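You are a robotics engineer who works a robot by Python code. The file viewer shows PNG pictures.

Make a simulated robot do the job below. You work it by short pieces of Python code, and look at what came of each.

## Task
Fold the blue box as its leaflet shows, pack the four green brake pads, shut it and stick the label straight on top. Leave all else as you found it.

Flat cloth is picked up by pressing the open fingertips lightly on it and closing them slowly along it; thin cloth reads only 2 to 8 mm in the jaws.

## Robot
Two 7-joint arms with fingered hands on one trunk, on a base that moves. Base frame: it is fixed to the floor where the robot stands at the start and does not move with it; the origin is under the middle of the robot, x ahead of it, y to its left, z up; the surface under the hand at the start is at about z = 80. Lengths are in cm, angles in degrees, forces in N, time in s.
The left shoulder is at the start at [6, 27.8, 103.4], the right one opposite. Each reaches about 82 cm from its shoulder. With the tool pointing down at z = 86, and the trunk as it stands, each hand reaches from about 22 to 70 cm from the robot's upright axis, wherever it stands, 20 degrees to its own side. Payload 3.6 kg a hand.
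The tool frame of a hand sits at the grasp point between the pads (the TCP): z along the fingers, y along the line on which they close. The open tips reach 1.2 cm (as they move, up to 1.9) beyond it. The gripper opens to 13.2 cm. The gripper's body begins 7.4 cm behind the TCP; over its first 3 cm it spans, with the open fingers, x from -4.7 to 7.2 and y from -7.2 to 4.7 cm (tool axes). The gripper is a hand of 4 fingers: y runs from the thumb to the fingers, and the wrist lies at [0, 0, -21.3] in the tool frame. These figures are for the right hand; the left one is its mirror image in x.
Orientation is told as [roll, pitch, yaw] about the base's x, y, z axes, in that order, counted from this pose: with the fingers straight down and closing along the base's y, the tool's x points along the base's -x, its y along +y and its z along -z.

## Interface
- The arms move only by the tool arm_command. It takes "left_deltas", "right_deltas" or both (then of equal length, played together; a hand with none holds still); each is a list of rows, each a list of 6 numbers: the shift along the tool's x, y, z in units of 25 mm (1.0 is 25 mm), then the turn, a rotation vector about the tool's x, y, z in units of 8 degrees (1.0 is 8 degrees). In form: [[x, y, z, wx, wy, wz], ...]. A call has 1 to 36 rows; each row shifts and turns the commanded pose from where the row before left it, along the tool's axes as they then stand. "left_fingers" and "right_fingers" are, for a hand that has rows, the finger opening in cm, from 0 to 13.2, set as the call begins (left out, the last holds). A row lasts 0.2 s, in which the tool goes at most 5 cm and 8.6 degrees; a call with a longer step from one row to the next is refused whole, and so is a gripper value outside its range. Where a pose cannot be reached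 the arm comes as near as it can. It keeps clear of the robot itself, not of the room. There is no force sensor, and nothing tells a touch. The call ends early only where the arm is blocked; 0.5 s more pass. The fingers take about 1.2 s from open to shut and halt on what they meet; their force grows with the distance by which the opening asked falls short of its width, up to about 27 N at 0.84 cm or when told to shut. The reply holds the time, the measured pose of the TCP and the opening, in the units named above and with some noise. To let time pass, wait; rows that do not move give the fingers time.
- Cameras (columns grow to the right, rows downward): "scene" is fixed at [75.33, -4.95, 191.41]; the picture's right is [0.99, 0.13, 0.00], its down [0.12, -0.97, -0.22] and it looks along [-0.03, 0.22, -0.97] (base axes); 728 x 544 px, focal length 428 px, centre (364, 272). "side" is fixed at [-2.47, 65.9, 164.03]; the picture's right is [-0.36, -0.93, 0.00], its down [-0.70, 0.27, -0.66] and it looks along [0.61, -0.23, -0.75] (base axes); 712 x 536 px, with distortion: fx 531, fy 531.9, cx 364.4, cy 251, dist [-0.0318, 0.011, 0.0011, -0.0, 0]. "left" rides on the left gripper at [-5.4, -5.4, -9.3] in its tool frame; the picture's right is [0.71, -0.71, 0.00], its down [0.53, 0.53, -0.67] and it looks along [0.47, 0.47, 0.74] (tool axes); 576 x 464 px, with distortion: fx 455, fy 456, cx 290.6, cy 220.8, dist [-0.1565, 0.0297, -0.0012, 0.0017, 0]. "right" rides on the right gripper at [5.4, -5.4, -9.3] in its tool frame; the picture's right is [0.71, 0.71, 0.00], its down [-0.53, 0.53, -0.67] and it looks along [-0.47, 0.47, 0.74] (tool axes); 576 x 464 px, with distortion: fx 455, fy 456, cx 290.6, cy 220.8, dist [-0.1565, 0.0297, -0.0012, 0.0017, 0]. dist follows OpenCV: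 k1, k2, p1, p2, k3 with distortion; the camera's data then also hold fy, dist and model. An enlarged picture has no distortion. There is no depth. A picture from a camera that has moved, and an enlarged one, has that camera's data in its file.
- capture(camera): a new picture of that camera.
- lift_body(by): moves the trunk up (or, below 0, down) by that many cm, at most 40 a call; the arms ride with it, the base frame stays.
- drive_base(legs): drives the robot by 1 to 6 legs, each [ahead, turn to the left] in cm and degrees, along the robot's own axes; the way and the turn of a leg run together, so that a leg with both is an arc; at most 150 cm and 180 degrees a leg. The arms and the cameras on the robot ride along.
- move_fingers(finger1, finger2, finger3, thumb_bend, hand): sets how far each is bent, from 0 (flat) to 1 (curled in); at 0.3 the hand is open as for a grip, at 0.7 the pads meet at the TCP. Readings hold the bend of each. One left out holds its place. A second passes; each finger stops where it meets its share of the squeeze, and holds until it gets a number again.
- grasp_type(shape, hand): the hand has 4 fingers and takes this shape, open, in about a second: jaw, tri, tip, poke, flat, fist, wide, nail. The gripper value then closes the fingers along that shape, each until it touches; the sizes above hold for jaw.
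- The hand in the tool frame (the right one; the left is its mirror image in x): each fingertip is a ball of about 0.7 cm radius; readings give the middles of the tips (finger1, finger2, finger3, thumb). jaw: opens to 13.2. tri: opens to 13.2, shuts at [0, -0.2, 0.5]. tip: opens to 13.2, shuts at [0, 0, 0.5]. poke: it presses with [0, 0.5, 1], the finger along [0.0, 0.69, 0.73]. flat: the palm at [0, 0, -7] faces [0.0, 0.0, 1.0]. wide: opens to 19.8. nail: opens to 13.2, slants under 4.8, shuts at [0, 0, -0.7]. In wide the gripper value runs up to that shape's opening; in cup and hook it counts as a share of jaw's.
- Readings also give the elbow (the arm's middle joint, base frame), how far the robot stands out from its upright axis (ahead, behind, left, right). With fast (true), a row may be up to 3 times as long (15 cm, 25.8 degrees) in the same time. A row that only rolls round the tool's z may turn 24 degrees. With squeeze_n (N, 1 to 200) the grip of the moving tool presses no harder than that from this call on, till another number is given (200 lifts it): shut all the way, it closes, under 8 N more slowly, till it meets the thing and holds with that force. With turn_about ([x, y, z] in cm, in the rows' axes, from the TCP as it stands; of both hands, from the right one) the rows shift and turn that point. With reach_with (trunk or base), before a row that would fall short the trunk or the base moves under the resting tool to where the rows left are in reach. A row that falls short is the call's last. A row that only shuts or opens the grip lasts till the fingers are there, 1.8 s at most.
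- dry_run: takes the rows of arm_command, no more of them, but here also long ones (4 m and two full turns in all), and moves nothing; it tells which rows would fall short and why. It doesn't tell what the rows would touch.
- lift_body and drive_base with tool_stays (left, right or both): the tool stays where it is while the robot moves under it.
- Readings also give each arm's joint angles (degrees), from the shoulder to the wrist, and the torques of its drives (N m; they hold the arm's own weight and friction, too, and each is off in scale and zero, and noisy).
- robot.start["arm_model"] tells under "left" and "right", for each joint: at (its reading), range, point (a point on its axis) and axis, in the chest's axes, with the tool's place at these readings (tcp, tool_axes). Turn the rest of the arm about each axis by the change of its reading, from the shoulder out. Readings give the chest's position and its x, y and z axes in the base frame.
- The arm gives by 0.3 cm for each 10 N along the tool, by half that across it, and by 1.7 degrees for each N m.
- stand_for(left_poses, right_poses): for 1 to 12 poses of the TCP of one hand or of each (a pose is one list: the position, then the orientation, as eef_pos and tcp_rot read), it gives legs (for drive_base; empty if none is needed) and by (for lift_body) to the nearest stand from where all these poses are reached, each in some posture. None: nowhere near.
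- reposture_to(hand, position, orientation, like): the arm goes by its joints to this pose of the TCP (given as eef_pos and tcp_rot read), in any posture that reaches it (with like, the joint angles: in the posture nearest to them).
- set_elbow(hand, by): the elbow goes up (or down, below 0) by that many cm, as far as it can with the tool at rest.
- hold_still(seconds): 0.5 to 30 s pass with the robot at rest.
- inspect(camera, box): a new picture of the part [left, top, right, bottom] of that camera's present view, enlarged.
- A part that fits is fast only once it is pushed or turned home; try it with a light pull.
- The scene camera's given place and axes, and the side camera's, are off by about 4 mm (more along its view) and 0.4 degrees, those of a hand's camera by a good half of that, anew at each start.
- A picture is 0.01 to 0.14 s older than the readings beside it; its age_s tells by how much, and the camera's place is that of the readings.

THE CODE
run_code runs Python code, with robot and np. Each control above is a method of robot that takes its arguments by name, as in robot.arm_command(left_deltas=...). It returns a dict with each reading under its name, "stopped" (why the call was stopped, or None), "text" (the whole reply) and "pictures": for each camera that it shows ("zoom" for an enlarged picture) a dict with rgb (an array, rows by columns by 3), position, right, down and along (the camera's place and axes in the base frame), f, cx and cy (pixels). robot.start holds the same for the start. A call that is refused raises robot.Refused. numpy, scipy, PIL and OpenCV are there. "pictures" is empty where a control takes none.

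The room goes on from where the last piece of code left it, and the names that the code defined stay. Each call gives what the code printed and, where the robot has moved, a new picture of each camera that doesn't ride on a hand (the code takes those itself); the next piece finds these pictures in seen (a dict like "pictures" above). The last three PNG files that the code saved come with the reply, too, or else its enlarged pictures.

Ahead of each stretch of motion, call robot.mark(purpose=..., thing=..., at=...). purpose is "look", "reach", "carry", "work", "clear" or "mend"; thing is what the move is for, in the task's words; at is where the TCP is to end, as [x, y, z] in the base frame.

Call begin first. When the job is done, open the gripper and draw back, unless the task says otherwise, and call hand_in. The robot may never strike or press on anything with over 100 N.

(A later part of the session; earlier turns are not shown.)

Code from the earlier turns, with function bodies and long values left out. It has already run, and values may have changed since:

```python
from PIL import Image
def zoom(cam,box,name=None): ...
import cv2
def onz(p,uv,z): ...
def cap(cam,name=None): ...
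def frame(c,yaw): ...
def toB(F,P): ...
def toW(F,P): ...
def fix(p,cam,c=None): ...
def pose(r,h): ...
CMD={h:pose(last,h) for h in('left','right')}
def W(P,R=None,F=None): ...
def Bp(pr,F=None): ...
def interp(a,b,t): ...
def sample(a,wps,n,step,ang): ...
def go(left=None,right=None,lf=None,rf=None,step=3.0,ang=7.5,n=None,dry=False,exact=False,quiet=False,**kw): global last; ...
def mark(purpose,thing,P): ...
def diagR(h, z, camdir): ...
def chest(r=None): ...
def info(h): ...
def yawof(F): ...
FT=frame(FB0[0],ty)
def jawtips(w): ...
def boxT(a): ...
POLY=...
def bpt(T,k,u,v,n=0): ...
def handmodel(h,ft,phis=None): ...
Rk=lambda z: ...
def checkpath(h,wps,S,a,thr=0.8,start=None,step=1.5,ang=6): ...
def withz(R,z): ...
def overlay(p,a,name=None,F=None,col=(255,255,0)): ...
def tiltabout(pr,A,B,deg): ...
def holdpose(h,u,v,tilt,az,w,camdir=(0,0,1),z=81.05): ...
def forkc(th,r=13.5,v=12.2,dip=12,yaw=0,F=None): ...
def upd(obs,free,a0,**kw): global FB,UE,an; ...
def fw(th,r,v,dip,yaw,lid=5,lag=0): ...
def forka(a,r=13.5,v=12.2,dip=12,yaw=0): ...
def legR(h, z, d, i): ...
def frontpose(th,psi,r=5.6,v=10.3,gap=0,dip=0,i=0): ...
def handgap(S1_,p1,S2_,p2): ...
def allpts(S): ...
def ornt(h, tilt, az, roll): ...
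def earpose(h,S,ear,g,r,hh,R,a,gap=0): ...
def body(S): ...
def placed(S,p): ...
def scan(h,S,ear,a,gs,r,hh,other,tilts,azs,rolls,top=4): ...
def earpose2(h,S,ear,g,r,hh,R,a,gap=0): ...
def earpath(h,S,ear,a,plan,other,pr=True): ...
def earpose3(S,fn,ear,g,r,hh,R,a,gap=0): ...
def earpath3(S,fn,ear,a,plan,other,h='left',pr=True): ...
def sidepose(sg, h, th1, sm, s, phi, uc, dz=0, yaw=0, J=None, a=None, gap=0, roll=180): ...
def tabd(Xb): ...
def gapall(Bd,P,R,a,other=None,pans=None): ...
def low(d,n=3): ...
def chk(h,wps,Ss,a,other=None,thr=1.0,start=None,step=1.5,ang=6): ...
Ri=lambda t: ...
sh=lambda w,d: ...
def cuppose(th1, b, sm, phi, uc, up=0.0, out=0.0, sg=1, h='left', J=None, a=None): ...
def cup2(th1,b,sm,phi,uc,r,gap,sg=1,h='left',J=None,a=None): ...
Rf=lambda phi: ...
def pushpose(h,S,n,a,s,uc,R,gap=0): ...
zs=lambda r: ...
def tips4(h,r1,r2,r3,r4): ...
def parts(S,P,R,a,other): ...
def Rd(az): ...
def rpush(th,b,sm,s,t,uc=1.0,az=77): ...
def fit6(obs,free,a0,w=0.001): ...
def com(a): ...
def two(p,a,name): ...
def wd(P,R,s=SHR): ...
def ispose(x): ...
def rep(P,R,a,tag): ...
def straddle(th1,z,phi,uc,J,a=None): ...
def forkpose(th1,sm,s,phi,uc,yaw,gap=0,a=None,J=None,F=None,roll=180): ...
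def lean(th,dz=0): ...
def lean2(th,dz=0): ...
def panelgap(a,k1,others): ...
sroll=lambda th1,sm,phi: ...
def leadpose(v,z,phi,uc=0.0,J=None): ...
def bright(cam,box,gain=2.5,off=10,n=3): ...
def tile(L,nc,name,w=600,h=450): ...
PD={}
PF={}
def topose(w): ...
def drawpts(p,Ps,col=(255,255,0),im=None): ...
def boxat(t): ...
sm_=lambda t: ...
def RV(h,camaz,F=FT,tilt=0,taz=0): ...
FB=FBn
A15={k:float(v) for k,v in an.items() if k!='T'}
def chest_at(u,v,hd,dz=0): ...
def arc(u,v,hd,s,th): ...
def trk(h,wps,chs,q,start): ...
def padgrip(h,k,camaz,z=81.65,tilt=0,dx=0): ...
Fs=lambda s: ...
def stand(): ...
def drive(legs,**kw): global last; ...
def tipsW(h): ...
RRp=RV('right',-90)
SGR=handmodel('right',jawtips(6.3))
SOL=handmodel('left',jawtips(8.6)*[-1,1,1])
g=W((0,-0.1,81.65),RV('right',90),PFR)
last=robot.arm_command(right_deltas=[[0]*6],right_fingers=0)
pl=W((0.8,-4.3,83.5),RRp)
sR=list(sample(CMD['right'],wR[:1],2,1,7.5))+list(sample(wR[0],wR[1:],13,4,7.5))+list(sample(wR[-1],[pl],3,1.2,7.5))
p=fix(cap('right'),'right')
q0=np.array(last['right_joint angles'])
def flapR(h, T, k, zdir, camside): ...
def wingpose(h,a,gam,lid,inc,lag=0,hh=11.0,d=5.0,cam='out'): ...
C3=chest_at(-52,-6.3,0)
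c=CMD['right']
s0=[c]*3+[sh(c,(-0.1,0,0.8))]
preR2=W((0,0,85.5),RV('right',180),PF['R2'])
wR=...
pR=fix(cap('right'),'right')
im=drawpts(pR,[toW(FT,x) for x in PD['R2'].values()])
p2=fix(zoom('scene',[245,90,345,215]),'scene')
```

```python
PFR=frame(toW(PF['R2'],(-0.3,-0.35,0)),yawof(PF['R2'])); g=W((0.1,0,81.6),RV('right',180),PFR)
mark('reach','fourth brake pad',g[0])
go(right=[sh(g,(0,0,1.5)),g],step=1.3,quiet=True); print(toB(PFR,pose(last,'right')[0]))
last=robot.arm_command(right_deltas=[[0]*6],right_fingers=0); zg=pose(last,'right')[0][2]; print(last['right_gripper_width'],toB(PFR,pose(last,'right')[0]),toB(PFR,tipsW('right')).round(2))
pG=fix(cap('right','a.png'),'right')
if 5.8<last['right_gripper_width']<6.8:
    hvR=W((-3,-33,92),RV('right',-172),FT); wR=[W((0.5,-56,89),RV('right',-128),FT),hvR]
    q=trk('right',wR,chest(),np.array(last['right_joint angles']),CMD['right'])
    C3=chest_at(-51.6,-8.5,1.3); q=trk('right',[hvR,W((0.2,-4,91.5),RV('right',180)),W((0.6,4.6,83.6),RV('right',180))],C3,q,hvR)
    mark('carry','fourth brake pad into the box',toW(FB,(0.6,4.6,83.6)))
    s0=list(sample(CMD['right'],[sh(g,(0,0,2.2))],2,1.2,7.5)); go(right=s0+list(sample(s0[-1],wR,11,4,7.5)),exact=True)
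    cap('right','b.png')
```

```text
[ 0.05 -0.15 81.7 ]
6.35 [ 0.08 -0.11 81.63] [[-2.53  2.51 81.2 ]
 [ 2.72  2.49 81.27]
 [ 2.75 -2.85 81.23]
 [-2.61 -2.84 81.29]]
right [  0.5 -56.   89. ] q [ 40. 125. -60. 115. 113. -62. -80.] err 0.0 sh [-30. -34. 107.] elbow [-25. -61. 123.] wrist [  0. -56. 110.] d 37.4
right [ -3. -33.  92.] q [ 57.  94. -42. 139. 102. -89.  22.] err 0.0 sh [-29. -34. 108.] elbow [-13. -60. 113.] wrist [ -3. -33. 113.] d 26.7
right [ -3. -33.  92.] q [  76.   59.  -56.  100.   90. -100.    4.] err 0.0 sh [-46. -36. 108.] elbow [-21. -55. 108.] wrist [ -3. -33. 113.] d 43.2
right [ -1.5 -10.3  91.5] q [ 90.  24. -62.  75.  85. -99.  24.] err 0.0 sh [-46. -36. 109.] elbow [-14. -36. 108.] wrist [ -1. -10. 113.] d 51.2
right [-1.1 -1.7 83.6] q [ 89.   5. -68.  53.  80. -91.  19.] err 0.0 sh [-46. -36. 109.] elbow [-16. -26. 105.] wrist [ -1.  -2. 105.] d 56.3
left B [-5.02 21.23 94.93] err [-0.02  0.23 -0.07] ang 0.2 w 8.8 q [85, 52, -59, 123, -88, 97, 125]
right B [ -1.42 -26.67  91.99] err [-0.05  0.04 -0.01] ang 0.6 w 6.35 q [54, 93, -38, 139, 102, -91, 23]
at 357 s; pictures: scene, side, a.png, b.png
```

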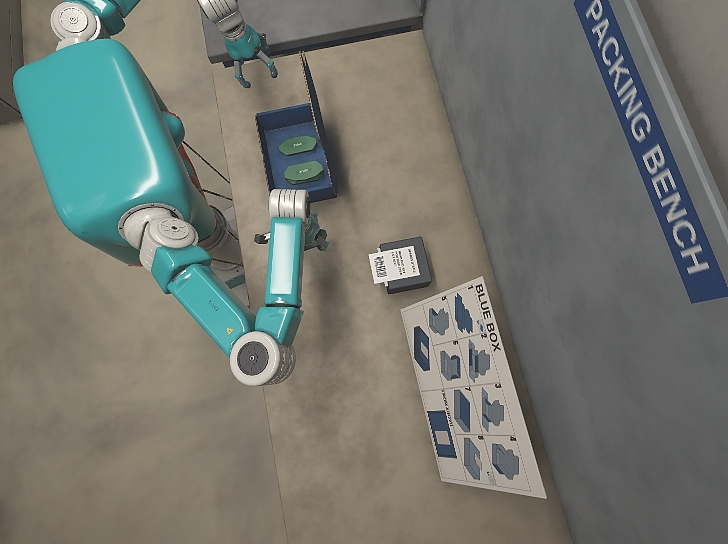

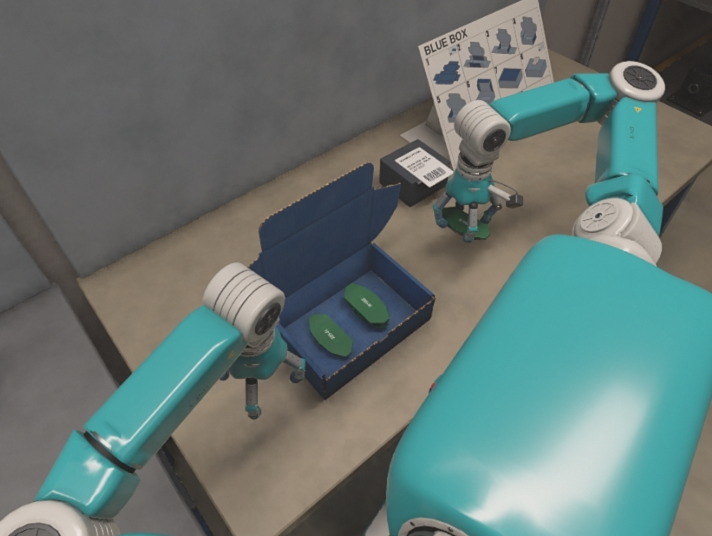

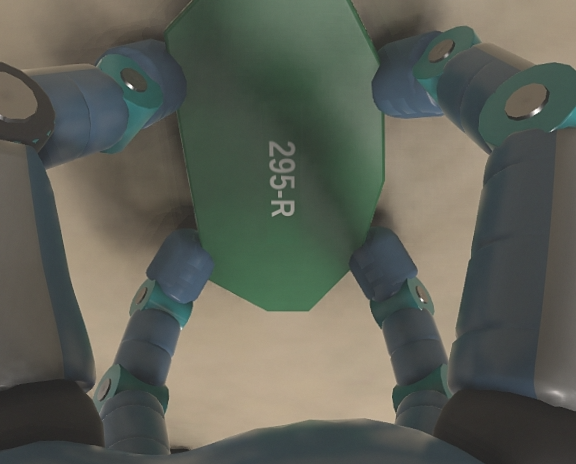

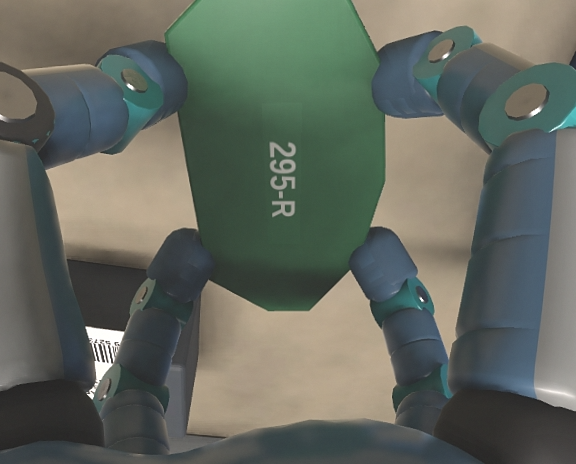

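```python
C3=chest_at(-51.6,-8.5,1.3)
SPL=handmodel('left',jawtips(1.05)*[-1,1,1]); SPR=handmodel('right',jawtips(1.05)); SP={'left':SPL,'right':SPR}
for S in SP.values(): S['wrist']=np.array([[0,0,-21.3,4.8]])
def tuckpose(h,a,gam,lid,beta,lag=0,s=5.0,v=8.0,cam=0):
    sg=1 if h=='left' else -1; a=dict(a,lid=lid,tuck=gam); P=bpt(boxT(a),'tuck',31.4+s,sg*v); b=dict(a,tuck=gam-lag); i=np.radians(beta)
    z=np.array((-np.sin(i),-sg*np.cos(i),0)); o=np.array((np.cos(i),-sg*np.sin(i),0)); n=np.array((0,0,1.))
    R=flapR(h,boxT(b),'tuck',z,[-n,o,n,-o][cam]); return P-0.3*R[:,2],R,a
def wingpose(h,a,gam,lid,inc,lag=0,hh=11.0,d=5.0,cam=0):
    sg=1 if h=='left' else -1; n_='L' if sg>0 else 'R'; a=dict(a,lid=lid); a['wing'+n_]=gam; P=bpt(boxT(a),'wing'+n_,15.62+hh,sg*(11.43+d))
    b=dict(a); b['wing'+n_]=gam-lag; i=np.radians(inc); z=np.array((-np.sin(i),-sg*np.cos(i),0)); o=np.array((np.cos(i),-sg*np.sin(i),0)); n=np.array((0,0,1.))
    R=flapR(h,boxT(b),'wing'+n_,z,[-n,o,n,-o][cam]); return P-0.3*R[:,2],R,a
def gaps(h,P,R,a,ex,other=None): return low(gapall(allpts(SP[h]),P,R,a,other,[k for k in POLY if k not in ex]),3)
for cam in range(4):
    print('cam',['back','up/outer','front','low/inner'][cam]); ws=[]
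    for g_,l_ in((0,7),(45,9),(90,7),(120,6),(138,6)):
        P,R,a=tuckpose('left',A15,g_,l_,38,lag=g_*0.05,cam=cam); ws.append(W(P,R)); print('  ',g_,P.round(1),gaps('left',P,R,a,['tuck']))
    trk('left',ws,C3,np.array(last['left_joint angles']),CMD['left'])
```

```text
cam back
   0 [  6.8   8.2 108.5] [(3.44, 'lid'), (4.61, 'wingL'), (18.91, 'wingR')]
   45 [  2.6   8.2 106.6] [(3.4, 'lid'), (4.38, 'wingL'), (15.84, 'brL')]
   90 [  2.    8.2 103. ] [(3.37, 'lid'), (3.85, 'wingL'), (10.39, 'brL')]
   120 [  3.2   8.2 100.6] [(2.2, 'lid'), (2.3, 'wingL'), (5.54, 'brL')]
   138 [ 4.2  8.2 99.4] [(0.71, 'wingL'), (0.77, 'lid'), (3.16, 'brL')]
left [  5.1   2.  108.5] q [ 80.  43. -35.  71. -69.  82.  -2.] err 0.0 sh [-47.  19. 109.] elbow [-18.  32. 108.] wrist [  4.  19. 122.] d 52.2
left [  0.9   1.9 106.6] q [ 60.  53. -30. 112. -98.  52.  -8.] err 0.0 sh [-47.  20. 108.] elbow [-24.  40. 102.] wrist [ -9.  19. 115.] d 38.4
left [  0.3   1.9 103. ] q [  40.   50.  -31.  121. -130.   23.  -28.] err 0.0 sh [-47.  20. 108.] elbow [-29.  41.  93.] wrist [-13.  19. 103.] d 34.9
left [  1.4   2.  100.6] q [  38.   48.  -40.  109. -144.   -8.  -43.] err 0.0 sh [-47.  20. 108.] elbow [-30.  40.  91.] wrist [-10.  19.  95.] d 39.5
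left [ 2.5  2.  99.4] q [  40.   44.  -45.   97. -153.  -27.  -49.] err 0.0 sh [-47.  20. 108.] elbow [-29.  38.  91.] wrist [-7. 19. 90.] d 44.2
cam up/outer
   0 [  6.8   8.2 108.5] [(3.44, 'lid'), (4.61, 'wingL'), (18.91, 'wingR')]
   45 [  2.6   8.2 106.6] [(3.4, 'lid'), (4.38, 'wingL'), (15.84, 'brL')]
   90 [  2.    8.2 103. ] [(3.37, 'lid'), (3.85, 'wingL'), (10.39, 'brL')]
   120 [  3.2   8.2 100.6] [(2.2, 'lid'), (2.3, 'wingL'), (4.84, 'brL')]
   138 [ 4.2  8.2 99.4] [(0.5, 'brL'), (0.5, 'inL'), (0.71, 'wingL')]
left [  5.1   2.  108.5] q [ 135.   48. -147.   98.   60.   40.  172.] err 10.8 sh [-47.  19. 111.] elbow [-25.  28. 131.] wrist [ -3.  19. 114.] d 43.8
left [  0.9   1.9 106.6] q [ 126.   68. -123.  113.   48.    8.  145.] err 7.1 sh [-47.  19. 110.] elbow [-28.  37. 127.] wrist [ -9.  19. 115.] d 38.1
left [  0.3   1.9 103. ] q [ 58.  65. -56. 121.  -6. -13. 131.] err 0.0 sh [-47.  20. 108.] elbow [-28.  44. 103.] wrist [-13.  19. 103.] d 34.5
left [  1.4   2.  100.6] q [ 34.  42. -32. 109. -31.   7. 109.] err 0.0 sh [-48.  20. 108.] elbow [-31.  38.  88.] wrist [-10.  19.  95.] d 39.6
left [ 2.5  2.  99.4] q [ 29.  27. -21.  96. -34.  28.  88.] err 0.0 sh [-48.  20. 108.] elbow [-32.  32.  83.] wrist [-7. 19. 90.] d 44.4
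cam front
   0 [  6.8   8.2 108.5] [(3.44, 'lid'), (4.61, 'wingL'), (18.91, 'wingR')]
   45 [  2.6   8.2 106.6] [(3.4, 'lid'), (4.38, 'wingL'), (14.87, 'brL')]
   90 [  2.    8.2 103. ] [(3.37, 'lid'), (3.85, 'wingL'), (5.59, 'brL')]
   120 [  3.2   8.2 100.6] [(2.2, 'lid'), (2.3, 'wingL'), (2.4, 'brL')]
   138 [ 4.2  8.2 99.4] [(0.71, 'wingL'), (0.77, 'lid'), (1.95, 'brL')]
left [  5.1   2.  108.5] q [ 88.  50. -55.  72. -53.  71. 172.] err 0.0 sh [-47.  19. 109.] elbow [-19.  34. 113.] wrist [  4.  19. 122.] d 52.1
left [  0.9   1.9 106.6] q [ 83.  70. -65. 113. -83.  26. 172.] err 0.0 sh [-47.  19. 109.] elbow [-26.  42. 113.] wrist [ -9.  19. 115.] d 38.0
left [  0.3   1.9 103. ] q [  43.   54.  -36.  121. -136.   20.  161.] err 0.0 sh [-47.  20. 108.] elbow [-29.  42.  95.] wrist [-13.  19. 103.] d 34.8
left [  1.4   2.  100.6] q [  37.   47.  -39.  109. -153.   -7.  145.] err 0.0 sh [-47.  20. 108.] elbow [-30.  39.  91.] wrist [-10.  19.  95.] d 39.5
left [ 2.5  2.  99.4] q [  38.   42.  -41.   97. -162.  -26.  137.] err 0.0 sh [-47.  20. 108.] elbow [-29.  37.  89.] wrist [-7. 19. 90.] d 44.2
cam low/inner
   0 [  6.8   8.2 108.5] [(3.44, 'lid'), (4.61, 'wingL'), (18.91, 'wingR')]
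   45 [  2.6   8.2 106.6] [(3.4, 'lid'), (4.38, 'wingL'), (15.84, 'brL')]
   90 [  2.    8.2 103. ] [(3.37, 'lid'), (3.85, 'wingL'), (10.39, 'brL')]
   120 [  3.2   8.2 100.6] [(2.2, 'lid'), (2.3, 'wingL'), (5.54, 'brL')]
   138 [ 4.2  8.2 99.4] [(0.71, 'wingL'), (0.77, 'lid'), (3.16, 'brL')]
left [  5.1   2.  108.5] q [ 81.  44. -38.  71. -67.  80.  87.] err 0.0 sh [-47.  19. 109.] elbow [-18.  32. 109.] wrist [  4.  19. 122.] d 52.2
left [  0.9   1.9 106.6] q [ 62.  56. -33. 112. -96.  50.  82.] err 0.0 sh [-47.  20. 108.] elbow [-24.  40. 103.] wrist [ -9.  19. 115.] d 38.4
left [  0.3   1.9 103. ] q [  41.   51.  -32.  121. -132.   22.   65.] err 0.0 sh [-47.  20. 108.] elbow [-29.  41.  94.] wrist [-13.  19. 103.] d 34.9
left [  1.4   2.  100.6] q [  38.   47.  -40.  109. -147.   -7.   49.] err 0.0 sh [-47.  20. 108.] elbow [-30.  40.  91.] wrist [-10.  19.  95.] d 39.5
left [ 2.5  2.  99.4] q [  39.   43.  -43.   97. -156.  -27.   43.] err 0.0 sh [-47.  20. 108.] elbow [-29.  38.  90.] wrist [-7. 19. 90.] d 44.2
at 357 s; pictures: none, as the robot has not moved
```

```python
A16=dict(A15,tuck=73)
for inc,inc2,lag,hh,d in ((25,25,10,10.5,5.0),(30,40,15,10.5,5.0),(30,45,25,10.5,5.0),(30,50,25,10,5.0),(20,40,20,10,5.0)):
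    print(inc,inc2,lag,hh,d)
    for g_,l_,i_,lg in((0,7,inc,0),(50,7,inc,lag/2),(95,7,inc,lag),(92,38,(inc+inc2)/2,lag),(90,46,inc2,lag)):
        a=dict(A16,wingL=g_,wingR=g_); PL,RL_,a=wingpose('left',a,g_,l_,i_,lg,hh,d,0); PR_,RR_,a=wingpose('right',a,g_,l_,i_,lg,hh,d,2)
        print('   ',g_,l_,PL.round(1),gaps('left',PL,RL_,a,['wingL'],placed(SPR,(PR_,RR_))),gaps('right',PR_,RR_,a,['wingR']))
```

```text
25 25 10 10.5 5.0
    0 7 [ 7.6 16.7 98.2] [(3.69, 'lid'), (5.89, 'tuck'), (9.5, 'brL')] [(3.69, 'lid'), (5.89, 'tuck'), (9.47, 'brR')]
    50 7 [ 3.6 14.8 97.9] [(3.61, 'lid'), (4.06, 'tuck'), (8.3, 'brL')] [(3.61, 'lid'), (4.06, 'tuck'), (8.28, 'brR')]
    95 7 [ 2.4 11.  97.8] [(2.37, 'tuck'), (3.53, 'lid'), (7.99, 'brL')] [(2.37, 'tuck'), (3.53, 'lid'), (7.99, 'brR')]
    92 38 [-2.  11.3 93.2] [(-0.16, 'front'), (-0.09, 'efL'), (0.23, 'sideL')] [(-0.16, 'front'), (-0.09, 'efR'), (0.23, 'sideR')]
    90 46 [-2.7 11.5 91.7] [(-0.72, 'front'), (-0.09, 'efL'), (0.13, 'sideL')] [(-0.72, 'front'), (-0.09, 'efR'), (0.1, 'sideR')]
30 40 15 10.5 5.0
    0 7 [ 7.6 16.7 98.3] [(3.63, 'lid'), (5.82, 'tuck'), (9.55, 'brL')] [(3.63, 'lid'), (5.82, 'tuck'), (9.52, 'brR')]
    50 7 [ 3.6 14.8 98. ] [(3.51, 'lid'), (3.8, 'tuck'), (8.48, 'brL')] [(3.51, 'lid'), (3.8, 'tuck'), (8.46, 'brR')]
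    95 7 [ 2.4 11.  97.9] [(2.09, 'tuck'), (3.4, 'lid'), (8.19, 'brL')] [(2.09, 'tuck'), (3.4, 'lid'), (8.18, 'brR')]
    92 38 [-2.  11.3 93.3] [(1.58, 'front'), (1.67, 'efL'), (1.71, 'sideL')] [(1.58, 'front'), (1.67, 'efR'), (1.69, 'sideR')]
    90 46 [-2.7 11.5 91.8] [(0.11, 'front'), (0.88, 'brL'), (0.88, 'inL')] [(0.11, 'front'), (0.95, 'brR'), (0.95, 'inR')]
30 45 25 10.5 5.0
    0 7 [ 7.6 16.7 98.3] [(3.63, 'lid'), (5.82, 'tuck'), (9.55, 'brL')] [(3.63, 'lid'), (5.82, 'tuck'), (9.52, 'brR')]
    50 7 [ 3.6 14.9 98. ] [(3.44, 'lid'), (4.0, 'tuck'), (8.5, 'brL')] [(3.44, 'lid'), (4.0, 'tuck'), (8.48, 'brR')]
    95 7 [ 2.4 11.1 97.9] [(2.27, 'tuck'), (3.28, 'lid'), (8.23, 'brL')] [(2.27, 'tuck'), (3.28, 'lid'), (8.23, 'brR')]
    92 38 [-2.  11.3 93.3] [(1.8, 'tuck'), (2.0, 'brL'), (2.0, 'inL')] [(1.8, 'tuck'), (2.01, 'brR'), (2.01, 'inR')]
    90 46 [-2.7 11.5 91.9] [(0.42, 'brL'), (0.42, 'inL'), (0.53, 'front')] [(0.45, 'brR'), (0.45, 'inR'), (0.53, 'front')]
30 50 25 10 5.0
    0 7 [ 7.7 16.7 97.8] [(3.63, 'lid'), (6.1, 'tuck'), (9.1, 'brL')] [(3.63, 'lid'), (6.1, 'tuck'), (9.06, 'brR')]
    50 7 [ 3.7 14.9 97.5] [(3.44, 'lid'), (4.29, 'tuck'), (8.01, 'brL')] [(3.44, 'lid'), (4.29, 'tuck'), (8.0, 'brR')]
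    95 7 [ 2.4 11.1 97.4] [(2.7, 'tuck'), (3.28, 'lid'), (7.73, 'brL')] [(2.7, 'tuck'), (3.28, 'lid'), (7.73, 'brR')]
    92 38 [-1.7 11.3 92.9] [(1.83, 'brL'), (1.83, 'inL'), (1.99, 'tuck')] [(1.85, 'brR'), (1.85, 'inR'), (1.99, 'tuck')]
    90 46 [-2.4 11.5 91.5] [(0.52, 'brL'), (0.52, 'inL'), (0.68, 'front')] [(0.54, 'brR'), (0.54, 'inR'), (0.68, 'front')]
20 40 20 10 5.0
    0 7 [ 7.7 16.7 97.7] [(3.75, 'lid'), (6.26, 'tuck'), (9.01, 'brL')] [(3.75, 'lid'), (6.26, 'tuck'), (8.97, 'brR')]
    50 7 [ 3.7 14.9 97.4] [(3.59, 'lid'), (4.9, 'tuck'), (7.71, 'brL')] [(3.59, 'lid'), (4.9, 'tuck'), (7.68, 'brR')]
    95 7 [ 2.4 11.1 97.3] [(3.31, 'tuck'), (3.46, 'lid'), (6.99, 'brL')] [(3.31, 'tuck'), (3.46, 'lid'), (6.99, 'brR')]
    92 38 [-1.7 11.3 92.9] [(0.41, 'front'), (0.49, 'efL'), (0.66, 'sideL')] [(0.41, 'front'), (0.49, 'efR'), (0.65, 'sideR')]
    90 46 [-2.4 11.5 91.5] [(-0.3, 'front'), (0.14, 'brL'), (0.14, 'inL')] [(-0.3, 'front'), (0.22, 'brR'), (0.22, 'inR')]
at 357 s; pictures: none, as the robot has not moved
```

```python
for inc,inc2,lag,hh,d in ((48,48,15,11,4.9),(55,55,15,11,4.9),(55,55,22,11,4.9),(48,58,20,11,4.9)):
    print(inc,inc2,lag,hh,d); wl=[];wr=[];wr0=[]
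    for g_,l_,i_,lg in((0,7,inc,0),(50,7,inc,lag/2),(95,7,inc,lag),(90,46,inc2,lag)):
        a=dict(A16,wingL=g_,wingR=g_); PL,RL_,a=wingpose('left',a,g_,l_,i_,lg,hh,d,0); PR_,RR_,a=wingpose('right',a,g_,l_,i_,lg,hh,d,2); wl.append(W(PL,RL_)); wr.append(W(PR_,RR_))
        print('   ',g_,l_,PL.round(1),gaps('left',PL,RL_,a,['wingL'],placed(SPR,(PR_,RR_))),gaps('right',PR_,RR_,a,['wingR']))
    if inc==55 and lag==15:
        trk('left',wl,C3,np.array([60,50,-35,100,-80,60,-10.]),wl[0]); trk('right',wr,C3,np.array([76,59,-56,100,90,-100,4.]),hvR)
```

```text
48 48 15 11 4.9
    0 7 [ 7.6 16.5 98.8] [(3.37, 'lid'), (4.88, 'tuck'), (10.18, 'brL')] [(3.37, 'lid'), (4.88, 'tuck'), (10.14, 'brR')]
    50 7 [ 3.7 14.7 98.5] [(2.09, 'tuck'), (3.25, 'lid'), (9.18, 'brL')] [(2.09, 'tuck'), (3.25, 'lid'), (9.17, 'brR')]
    95 7 [ 2.5 11.  98.4] [(0.01, 'tuck'), (3.13, 'lid'), (8.94, 'hand')] [(0.01, 'tuck'), (3.13, 'lid'), (8.94, 'brR')]
    90 46 [-3.  11.5 92.3] [(0.21, 'tuck'), (1.27, 'front'), (1.71, 'brL')] [(0.21, 'tuck'), (1.27, 'front'), (1.76, 'brR')]
55 55 15 11 4.9
    0 7 [ 7.6 16.5 98.9] [(3.33, 'lid'), (4.45, 'tuck'), (10.27, 'brL')] [(3.33, 'lid'), (4.45, 'tuck'), (10.24, 'brR')]
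    50 7 [ 3.7 14.7 98.6] [(1.63, 'tuck'), (3.17, 'lid'), (9.26, 'brL')] [(1.63, 'tuck'), (3.17, 'lid'), (9.24, 'brR')]
    95 7 [ 2.5 11.  98.5] [(-0.74, 'tuck'), (3.03, 'lid'), (8.61, 'hand')] [(-0.74, 'tuck'), (3.03, 'lid'), (9.0, 'brR')]
    90 46 [-3.  11.5 92.3] [(-0.43, 'tuck'), (1.83, 'front'), (2.12, 'brL')] [(-0.43, 'tuck'), (1.83, 'front'), (2.17, 'brR')]
left [ 5.8 10.2 98.9] q [ 76.  49. -43.  73. -77.  86.  -8.] err 0.0 sh [-47.  19. 109.] elbow [-20.  35. 107.] wrist [  4.  22. 116.] d 51.7
left [ 2.   8.4 98.6] q [  69.   58.  -43.  109. -102.   72.   58.] err 0.0 sh [-47.  19. 109.] elbow [-23.  40. 106.] wrist [ -8.  17. 115.] d 39.7
left [ 0.8  4.7 98.5] q [  76.   46.  -50.  116. -126.   94.  110.] err 0.0 sh [-47.  19. 109.] elbow [-19.  34. 106.] wrist [-13.   7. 115.] d 36.9
left [-4.7  5.2 92.3] q [ 113.   36. -120.  137. -164.   96.  172.] err 3.8 sh [-47.  19. 110.] elbow [-18.  24. 120.] wrist [-25.   5. 100.] d 27.6
right [  5.9 -22.8  98.9] q [ 76.  47. -43.  76. 101. -84.  -3.] err 0.0 sh [-46. -36. 109.] elbow [-18. -50. 107.] wrist [  5. -35. 116.] d 50.9
right [  2.1 -21.   98.6] q [ 71.  55. -45. 110.  74. -74.  64.] err 0.0 sh [-46. -36. 109.] elbow [-20. -54. 106.] wrist [ -8. -30. 115.] d 39.3
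right [  0.9 -17.3  98.5] q [ 79.  41. -52. 114.  52. -97. 114.] err 0.0 sh [-46. -36. 109.] elbow [-16. -47. 106.] wrist [-12. -19. 115.] d 37.7
right [ -4.6 -17.8  92.3] q [ 65.  42. -80. 136. -13. -98. 127.] err 0.0 sh [-46. -36. 108.] elbow [-19. -49.  98.] wrist [-25. -21.  97.] d 28.2
55 55 22 11 4.9
    0 7 [ 7.6 16.5 98.9] [(3.33, 'lid'), (4.45, 'tuck'), (10.27, 'brL')] [(3.33, 'lid'), (4.45, 'tuck'), (10.24, 'brR')]
    50 7 [ 3.7 14.7 98.6] [(1.76, 'tuck'), (3.1, 'lid'), (9.27, 'brL')] [(1.76, 'tuck'), (3.1, 'lid'), (9.25, 'brR')]
    95 7 [ 2.5 11.1 98.5] [(-0.47, 'tuck'), (2.91, 'lid'), (9.04, 'brL')] [(-0.47, 'tuck'), (2.91, 'lid'), (9.01, 'brR')]
    90 46 [-3.  11.5 92.3] [(-0.22, 'tuck'), (1.66, 'brL'), (1.66, 'inL')] [(-0.22, 'tuck'), (1.69, 'brR'), (1.69, 'inR')]
48 58 20 11 4.9
    0 7 [ 7.6 16.5 98.8] [(3.37, 'lid'), (4.88, 'tuck'), (10.18, 'brL')] [(3.37, 'lid'), (4.88, 'tuck'), (10.14, 'brR')]
    50 7 [ 3.7 14.7 98.5] [(2.2, 'tuck'), (3.21, 'lid'), (9.19, 'brL')] [(2.2, 'tuck'), (3.21, 'lid'), (9.18, 'brR')]
    95 7 [ 2.5 11.1 98.4] [(0.13, 'tuck'), (3.04, 'lid'), (8.98, 'brL')] [(0.13, 'tuck'), (3.04, 'lid'), (8.95, 'brR')]
    90 46 [-3.  11.5 92.3] [(-0.55, 'tuck'), (1.96, 'front'), (1.98, 'brL')] [(-0.55, 'tuck'), (1.96, 'front'), (2.01, 'brR')]
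at 357 s; pictures: none, as the robot has not moved
```

```python
Pt,Rt=pose(last,'right'); pG=fix(cap('right'),'right'); cpad=onz(pG,(283,180),Pt[2]+(81.7-81.63)); print('pad centre from TCP',FB[1].T@(cpad-Pt))
R180=RV('right',180)
wR=[W((-0.5,-12,92),R180),W((-0.2,0.5,91.3),R180),W((0.4,4.2,88.3),R180),W((0.6,4.6,85.8),R180)]; pl=W((0.7,4.6,83.4),R180)
trk('right',wR+[pl],chest(),np.array(last['right_joint angles']),CMD['right'])
OL=placed(handmodel('left',np.array(last['left_fingertips'])),Bp(pose(last,'left'))); chk('right',wR+[pl],[SGR],A15,OL,thr=0.3)
sR=list(sample(CMD['right'],wR,10,4,7.5))+list(sample(wR[-1],[pl],3,1.2,7.5))
r=go(right=sR,exact=True,dry=True)
```

```text
pad centre from TCP [-0.62 -0.15  0.07]
right [ -2.2 -18.3  92. ] q [  73.   58.  -51.  129.   95. -102.   55.] err 0.0 sh [-29. -34. 109.] elbow [ -0. -47. 107.] wrist [ -2. -18. 113.] d 31.1
right [-1.9 -5.8 91.3] q [  82.   35.  -59.  111.   89. -102.   60.] err 0.0 sh [-29. -34. 109.] elbow [  2. -34. 107.] wrist [ -2.  -6. 113.] d 38.8
right [-1.3 -2.1 88.3] q [ 82.  29. -63. 104.  84. -99.  58.] err 0.0 sh [-29. -34. 109.] elbow [  2. -30. 105.] wrist [ -1.  -2. 110.] d 41.7
right [-1.1 -1.7 85.8] q [ 80.  28. -65. 102.  82. -97.  57.] err 0.0 sh [-29. -34. 109.] elbow [  2. -30. 104.] wrist [ -1.  -2. 107.] d 42.2
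right [-1.  -1.7 83.4] q [ 78.  27. -67. 102.  79. -95.  56.] err 0.0 sh [-29. -34. 109.] elbow [  2. -30. 103.] wrist [ -1.  -2. 105.] d 42.5
right worst (0.39, 'tuck')
13 rows; every row is in reach
right fingertips at the last pose, as now bent (base frame): [[44.9, 55.0, 83.0], [49.8, 56.8, 83.0], [51.7, 51.8, 83.0], [46.6, 50.0, 83.0]]
at 357 s; pictures: scene, side
```

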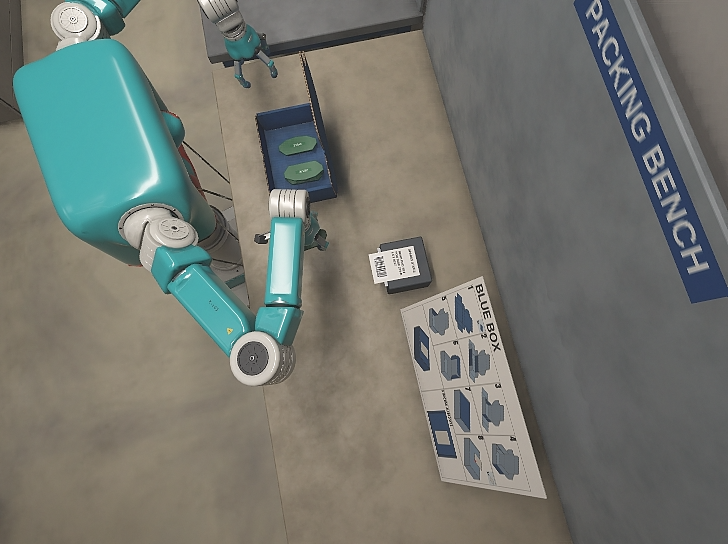

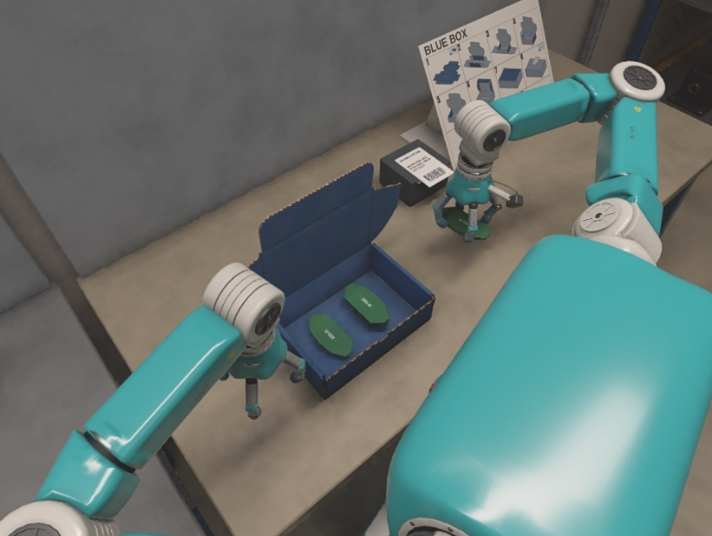

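```python
mark('carry','fourth brake pad into the box',pl[0]); go(right=sR,exact=True); info('right')
p=fix(cap('right'),'right'); two(p,A15,'b.png'); p1=fix(zoom('side',[220,160,480,400]),'side'); two(p1,A15,'a.png')
```

```text
left B [-5.02 21.26 94.94] err [-0.02  0.26 -0.06] ang 0.2 w 8.8 q [86, 52, -58, 123, -88, 97, 125]
right B [ 0.57  4.7  83.54] err [-0.13  0.1   0.14] ang 0.4 w 6.36 q [82, 29, -71, 102, 82, -92, 57]
right tips [[-2.05, 7.31, 83.1], [3.21, 7.31, 83.18], [3.23, 2.08, 83.17], [-2.11, 1.97, 83.2]] tool [[3.7, 0.02, 0.43], [-0.04, 3.71, 0.35], [-3.73, 0.0, 0.38], [-0.01, -3.83, 0.35]] tq [11.82, 3.8, 4.25, 2.82, 0.11, 0.01, -0.02]
at 360 s; pictures: scene, side, b.png, a.png
```

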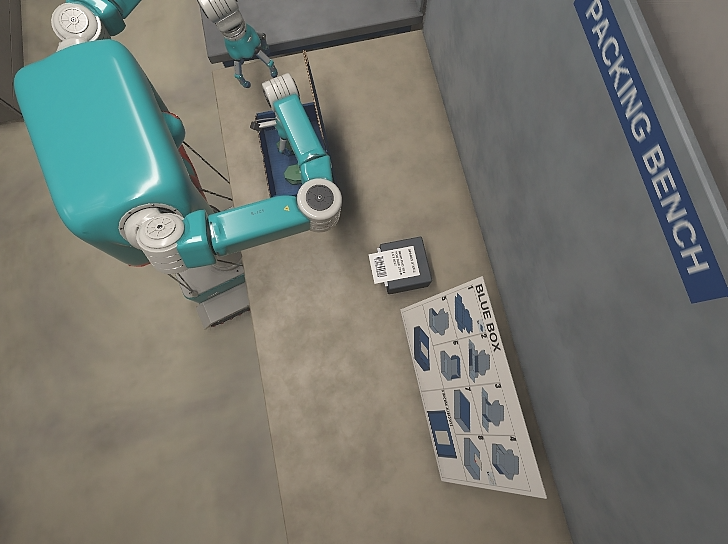

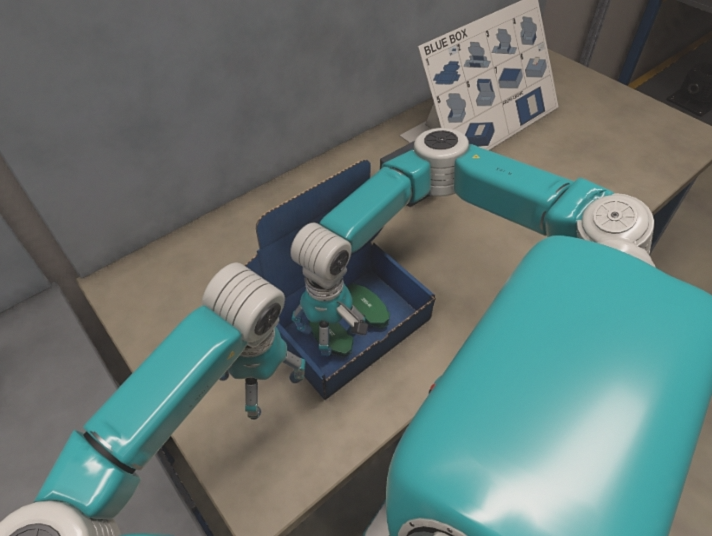

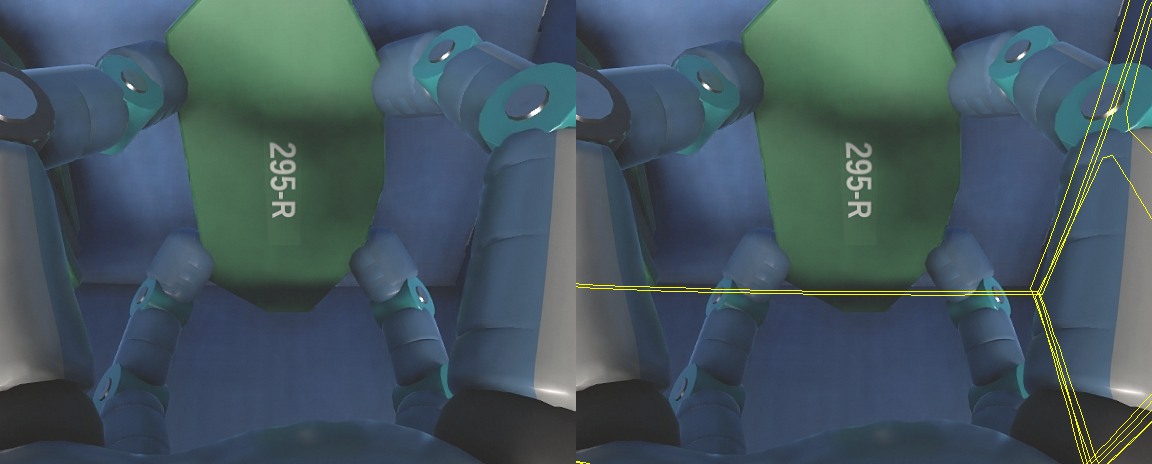

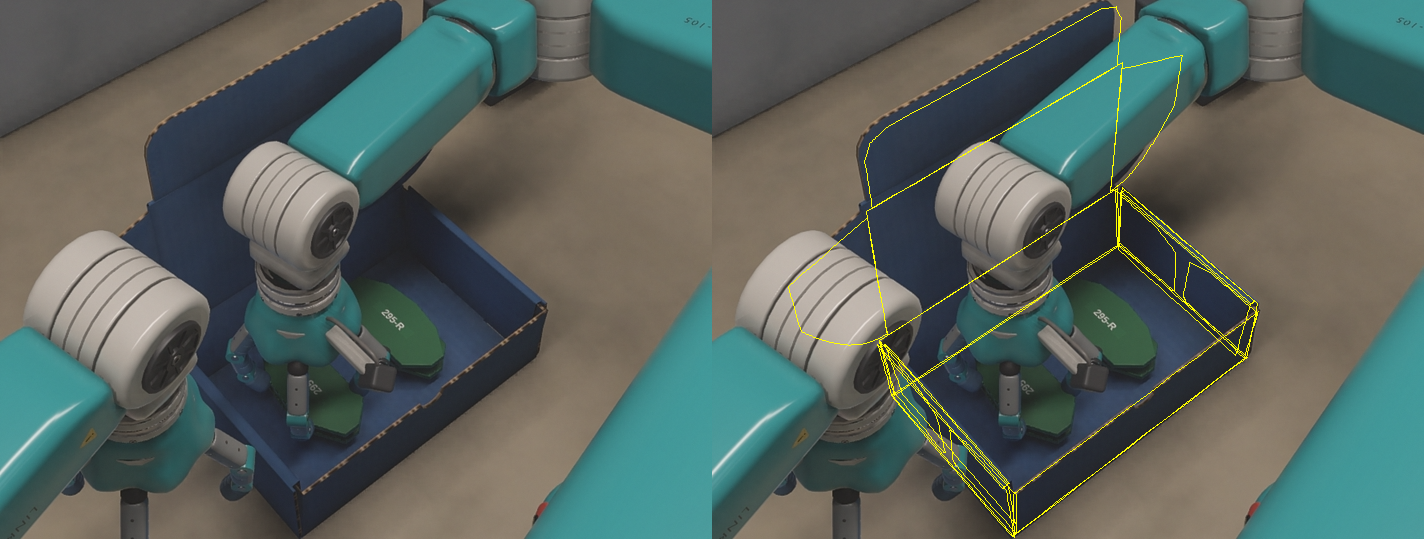

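```python
C3=chest_at(-54.1,-8.7,1.3)
def back(P,R,d): return W(P-d*R[:,2],R)
PT0,RT0,_=tuckpose('left',A15,0,7,38,cam=3); preT=back(PT0,RT0,5)
PW0,RW0,_=wingpose('right',A15,0,7,42,0,11,4.9,2); preWR=back(PW0,RW0,5.5)
c=CMD['right']; s0=[c]*3+[sh(c,(-0.2,0,0.8))]
wR1=[W((0,4.2,88),R180),W((-0.8,0,91.5),R180),W((-1.2,-9,93),R180)]
wR2=[W((0,-21,98),interp((0,R180) if 0 else (np.zeros(3),R180),(np.zeros(3),RW0),0.5)[1]),preWR]
wL2=[W((0,19,106),interp((np.zeros(3),Bp(CMD['left'])[1]),(np.zeros(3),RT0),0.6)[1]),preT]
SO4R=handmodel('right',jawtips(4)); SO4L=handmodel('left',jawtips(4)*[-1,1,1]); SO8R=handmodel('right',jawtips(8.4))
chk('right',wR1,[SO8R],A15,OL,thr=0.3); chk('right',wR2,[SO8R,SO4R],A15,None,thr=1,start=wR1[-1]); chk('left',wL2,[SOL,SO4L],A15,None,thr=1)
qr=trk('right',wR1+wR2,chest(),np.array(last['right_joint angles']),CMD['right']); ql=trk('left',wL2,chest(),np.array(last['left_joint angles']),CMD['left'])
print('after drive')
ws=[preT]+[W(*tuckpose('left',A15,g_,l_,38,lag=g_*0.05,cam=3)[:2]) for g_,l_ in((0,7),(45,9),(90,7),(120,6),(138,6))]; trk('left',ws,C3,ql,preT)
wl=[];wr=[]
for g_,l_,i_,lg in((0,7,42,0),(50,7,42,10),(95,7,42,20),(90,43,48,20)):
    a=dict(A16,wingL=g_,wingR=g_); PL,RL_,a=wingpose('left',a,g_,l_,i_,lg,11,4.9,0); PR_,RR_,a=wingpose('right',a,g_,l_,i_,lg,11,4.9,2); wl.append(W(PL,RL_)); wr.append(W(PR_,RR_)); print(gaps('left',PL,RL_,a,['wingL']))
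trk('left',wl,C3,np.array([60,50,-35,100,-80,60,-10.]),wl[0]); trk('right',[preWR]+wr,C3,qr,preWR);
```

```text
right worst (0.59, 'tuck')
  10 / 15 [  2.38 -20.88  99.46] [(0.86, 'wingR'), (2.26, 'wingR')]
  11 / 15 [  3.61 -20.82 100.22] [(0.74, 'wingR'), (1.45, 'wingR')]
right worst (0.74, 'wingR')
left worst (1.77, 'tuck')
right [-1.7 -2.1 88. ] q [ 85.  31. -67. 104.  87. -95.  59.] err 0.0 sh [-29. -33. 109.] elbow [  2. -31. 107.] wrist [ -2.  -2. 109.] d 41.5
right [-2.5 -6.3 91.5] q [ 86.  38. -63. 113.  92. -98.  61.] err 0.0 sh [-29. -33. 109.] elbow [  3. -35. 109.] wrist [ -2.  -6. 113.] d 38.0
right [ -2.9 -15.3  93. ] q [ 81.  55. -58. 127.  98. -98.  58.] err 0.0 sh [-29. -34. 109.] elbow [  1. -44. 110.] wrist [ -3. -15. 114.] d 32.2
right [ -1.6 -27.3  98. ] q [ 58. 102. -38. 135. 119. -68.  19.] err 0.0 sh [-29. -34. 108.] elbow [-16. -61. 116.] wrist [ -2. -36. 117.] d 28.4
right [  5.6 -26.9 102.5] q [ 50. 104. -38. 118. 142. -55. -12.] err 0.0 sh [-29. -34. 108.] elbow [-17. -62. 116.] wrist [  5. -43. 117.] d 36.0
left [ -1.7  12.7 106. ] q [ 82.  54. -41. 104. -69.  88. 104.] err 0.0 sh [-42.  20. 109.] elbow [-21.  43. 110.] wrist [ -4.  24. 124.] d 41.5
left [  4.9   5.9 111.6] q [ 84.  40. -37.  83. -64.  82.  94.] err 0.0 sh [-42.  20. 109.] elbow [-16.  37. 109.] wrist [  4.  23. 125.] d 48.8
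after drive
left [  4.9   5.9 111.6] q [ 86.  44. -36.  58. -66.  88.  80.] err 0.0 sh [-49.  19. 109.] elbow [-20.  31. 111.] wrist [  4.  23. 125.] d 55.3
left [  5.1   2.  108.5] q [ 84.  40. -38.  61. -68.  83.  82.] err 0.0 sh [-49.  19. 109.] elbow [-20.  30. 109.] wrist [  4.  19. 122.] d 54.7
left [  0.9   1.9 106.6] q [ 63.  53. -33. 106. -94.  51.  77.] err 0.0 sh [-49.  19. 108.] elbow [-25.  39. 102.] wrist [ -9.  19. 115.] d 40.9
left [  0.3   1.9 103. ] q [  44.   50.  -33.  115. -124.   20.   57.] err 0.0 sh [-50.  19. 108.] elbow [-30.  40.  94.] wrist [-13.  19. 103.] d 37.2
left [  1.4   2.  100.6] q [  44.   49.  -45.  104. -137.  -12.   44.] err 0.0 sh [-50.  19. 108.] elbow [-30.  39.  93.] wrist [-10.  19.  95.] d 41.7
left [ 2.5  2.  99.4] q [  46.   45.  -50.   91. -147.  -31.   39.] err 0.0 sh [-50.  19. 108.] elbow [-29.  37.  92.] wrist [-7. 19. 90.] d 46.3
[(3.42, 'lid'), (5.13, 'tuck'), (10.1, 'brL')]
[(2.64, 'tuck'), (3.26, 'lid'), (9.14, 'brL')]
[(0.72, 'tuck'), (3.12, 'lid'), (8.92, 'brL')]
[(0.39, 'tuck'), (2.02, 'brL'), (2.02, 'inL')]
left [ 5.8 10.3 98.8] q [ 73.  45. -37.  62. -71.  85. -19.] err 0.0 sh [-49.  19. 108.] elbow [-22.  34. 105.] wrist [  5.  26. 113.] d 54.5
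left [ 2.   8.5 98.5] q [  60.   58.  -36.  107. -104.   60.   49.] err 0.0 sh [-49.  19. 108.] elbow [-27.  41. 102.] wrist [ -9.  21. 112.] d 40.3
left [ 0.8  4.8 98.4] q [  65.   44.  -42.  119. -143.   87.  100.] err 0.0 sh [-49.  19. 108.] elbow [-23.  34. 100.] wrist [-16.   9. 111.] d 35.5
left [-4.4  5.2 92.9] q [ 119.   35. -125.  133. -164.   88.  172.] err 5.9 sh [-49.  19. 110.] elbow [-21.  22. 123.] wrist [-25.   5. 100.] d 29.4
right [  5.6 -26.9 102.5] q [ 82.  55. -56.  65. 126. -77. -20.] err 0.0 sh [-48. -36. 109.] elbow [-22. -53. 110.] wrist [  5. -43. 117.] d 53.7
right [  5.9 -22.8  98.8] q [ 80.  51. -57.  67. 124. -71. -18.] err 0.0 sh [-48. -36. 109.] elbow [-21. -51. 109.] wrist [  5. -39. 113.] d 53.3
right [  2.  -21.   98.5] q [ 80.  66. -66. 110.  77. -43.  63.] err 0.0 sh [-48. -36. 109.] elbow [-25. -57. 111.] wrist [ -9. -33. 112.] d 39.3
right [  0.8 -17.3  98.4] q [ 83.  49. -65. 118.  42. -79. 120.] err 0.0 sh [-48. -36. 109.] elbow [-20. -50. 109.] wrist [-16. -21. 111.] d 36.0
right [ -4.4 -17.8  92.9] q [ 69.  46. -83. 132. -14. -87. 129.] err 0.0 sh [-48. -36. 108.] elbow [-22. -51. 101.] wrist [-25. -23.  96.] d 29.8
at 360 s; pictures: none, as the robot has not moved
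```

```python
PT0,RT0,_=tuckpose('left',A15,0,7,38,cam=0); preT=back(PT0,RT0,5)
mid=lambda Ra,Rb,t:interp((np.zeros(3),Ra),(np.zeros(3),Rb),t)[1]
wR2=[W((-0.8,-21.5,97.5),mid(R180,RW0,0.45)),W((4,-23.5,102),mid(R180,RW0,0.85)),preWR]
wL2=[W((-1,19.5,106),mid(Bp(CMD['left'])[1],RT0,0.6)),W((4.5,15.5,112),mid(Bp(CMD['left'])[1],RT0,0.92)),preT]
chk('right',wR2,[SO8R,SO4R],A15,None,thr=1,start=wR1[-1]); chk('left',wL2,[SOL,SO4L],A15,None,thr=1)
ql=trk('left',wL2,chest(),np.array(last['left_joint angles']),CMD['left'])
wl=[]
for g_,l_,i_,lg in((0,7,42,0),(50,7,42,10),(95,7,42,20),(92,25,45,20),(90,43,48,20)):
    a=dict(A16,wingL=g_,wingR=g_); PL,RL_,a=wingpose('left',a,g_,l_,i_,lg,11,4.9,1); wl.append(W(PL,RL_)); print(gaps('left',PL,RL_,a,['wingL']))
trk('left',wl,C3,np.array([73,45,-37,62,-71,85,-109.]),wl[0])
mark('clear','fourth brake pad',wR1[-1][0])
go(right=s0+list(sample(s0[-1],wR1,6,3.8,7.5)),exact=True,rf=8.4,quiet=True)
if not last.get('stopped'):
    mark('reach',"blue box: lid's wing and tuck flap",preWR[0]); go(left=wL2,right=wR2,lf=4.5,rf=4.5,step=3.5,ang=8)
p2=fix(zoom('scene',[245,90,345,215]),'scene'); two(p2,A15,'b.png')
```

```text
right worst (2.07, 'wingR')
left worst (2.28, 'tuck')
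left [ -2.7  13.2 106. ] q [ 76.  59. -36. 116. -77.  81.  56.] err 0.0 sh [-42.  20. 109.] elbow [-23.  45. 109.] wrist [ -9.  24. 123.] d 36.9
left [  2.8   9.2 112. ] q [ 80.  44. -31.  91. -68.  85.  16.] err 0.0 sh [-42.  20. 109.] elbow [-18.  40. 108.] wrist [  0.  25. 126.] d 46.3
left [  4.9   5.9 111.6] q [ 82.  37. -32.  83. -68.  85.   5.] err 0.0 sh [-42.  20. 109.] elbow [-15.  36. 108.] wrist [  4.  23. 125.] d 48.8
[(3.42, 'lid'), (5.13, 'tuck'), (10.1, 'brL')]
[(2.64, 'tuck'), (3.26, 'lid'), (9.14, 'brL')]
[(0.72, 'tuck'), (3.12, 'lid'), (8.92, 'brL')]
[(0.58, 'tuck'), (3.08, 'lid'), (6.24, 'brL')]
[(0.39, 'tuck'), (2.02, 'brL'), (2.02, 'inL')]
left [ 5.8 10.3 98.8] q [  73.   45.  -37.   62.  -71.   85. -109.] err 0.0 sh [-49.  19. 108.] elbow [-22.  34. 105.] wrist [  5.  26. 113.] d 54.5
left [ 2.   8.5 98.5] q [  60.   58.  -37.  107. -104.   60.  -41.] err 0.0 sh [-49.  19. 108.] elbow [-27.  41. 102.] wrist [ -9.  21. 112.] d 40.3
left [ 0.8  4.8 98.4] q [  65.   44.  -43.  119. -142.   87.   11.] err 0.0 sh [-49.  19. 108.] elbow [-23.  35. 100.] wrist [-16.   9. 111.] d 35.5
left [-2.3  5.  96.1] q [  68.   54.  -64.  132. -164.   78.   28.] err 0.0 sh [-49.  19. 108.] elbow [-25.  38. 103.] wrist [-21.  10. 105.] d 29.9
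left [-4.4  5.2 92.9] q [ 132.   12. -147.  132. -164.   90.  117.] err 3.1 sh [-49.  19. 110.] elbow [-24.   9. 125.] wrist [-26.   7.  97.] d 29.8
left B [  6.46  11.97 111.41] err [-0.12 -0.21 -0.2 ] ang 0.3 w 4.69 q [82, 37, -33, 84, -67, 84, 5]
right B [  7.21 -20.34 102.54] err [-0.08  0.3   0.06] ang 0.5 w 4.51 q [49, 103, -36, 118, 141, -55, -11]
at 366 s; pictures: scene, side, b.png
```

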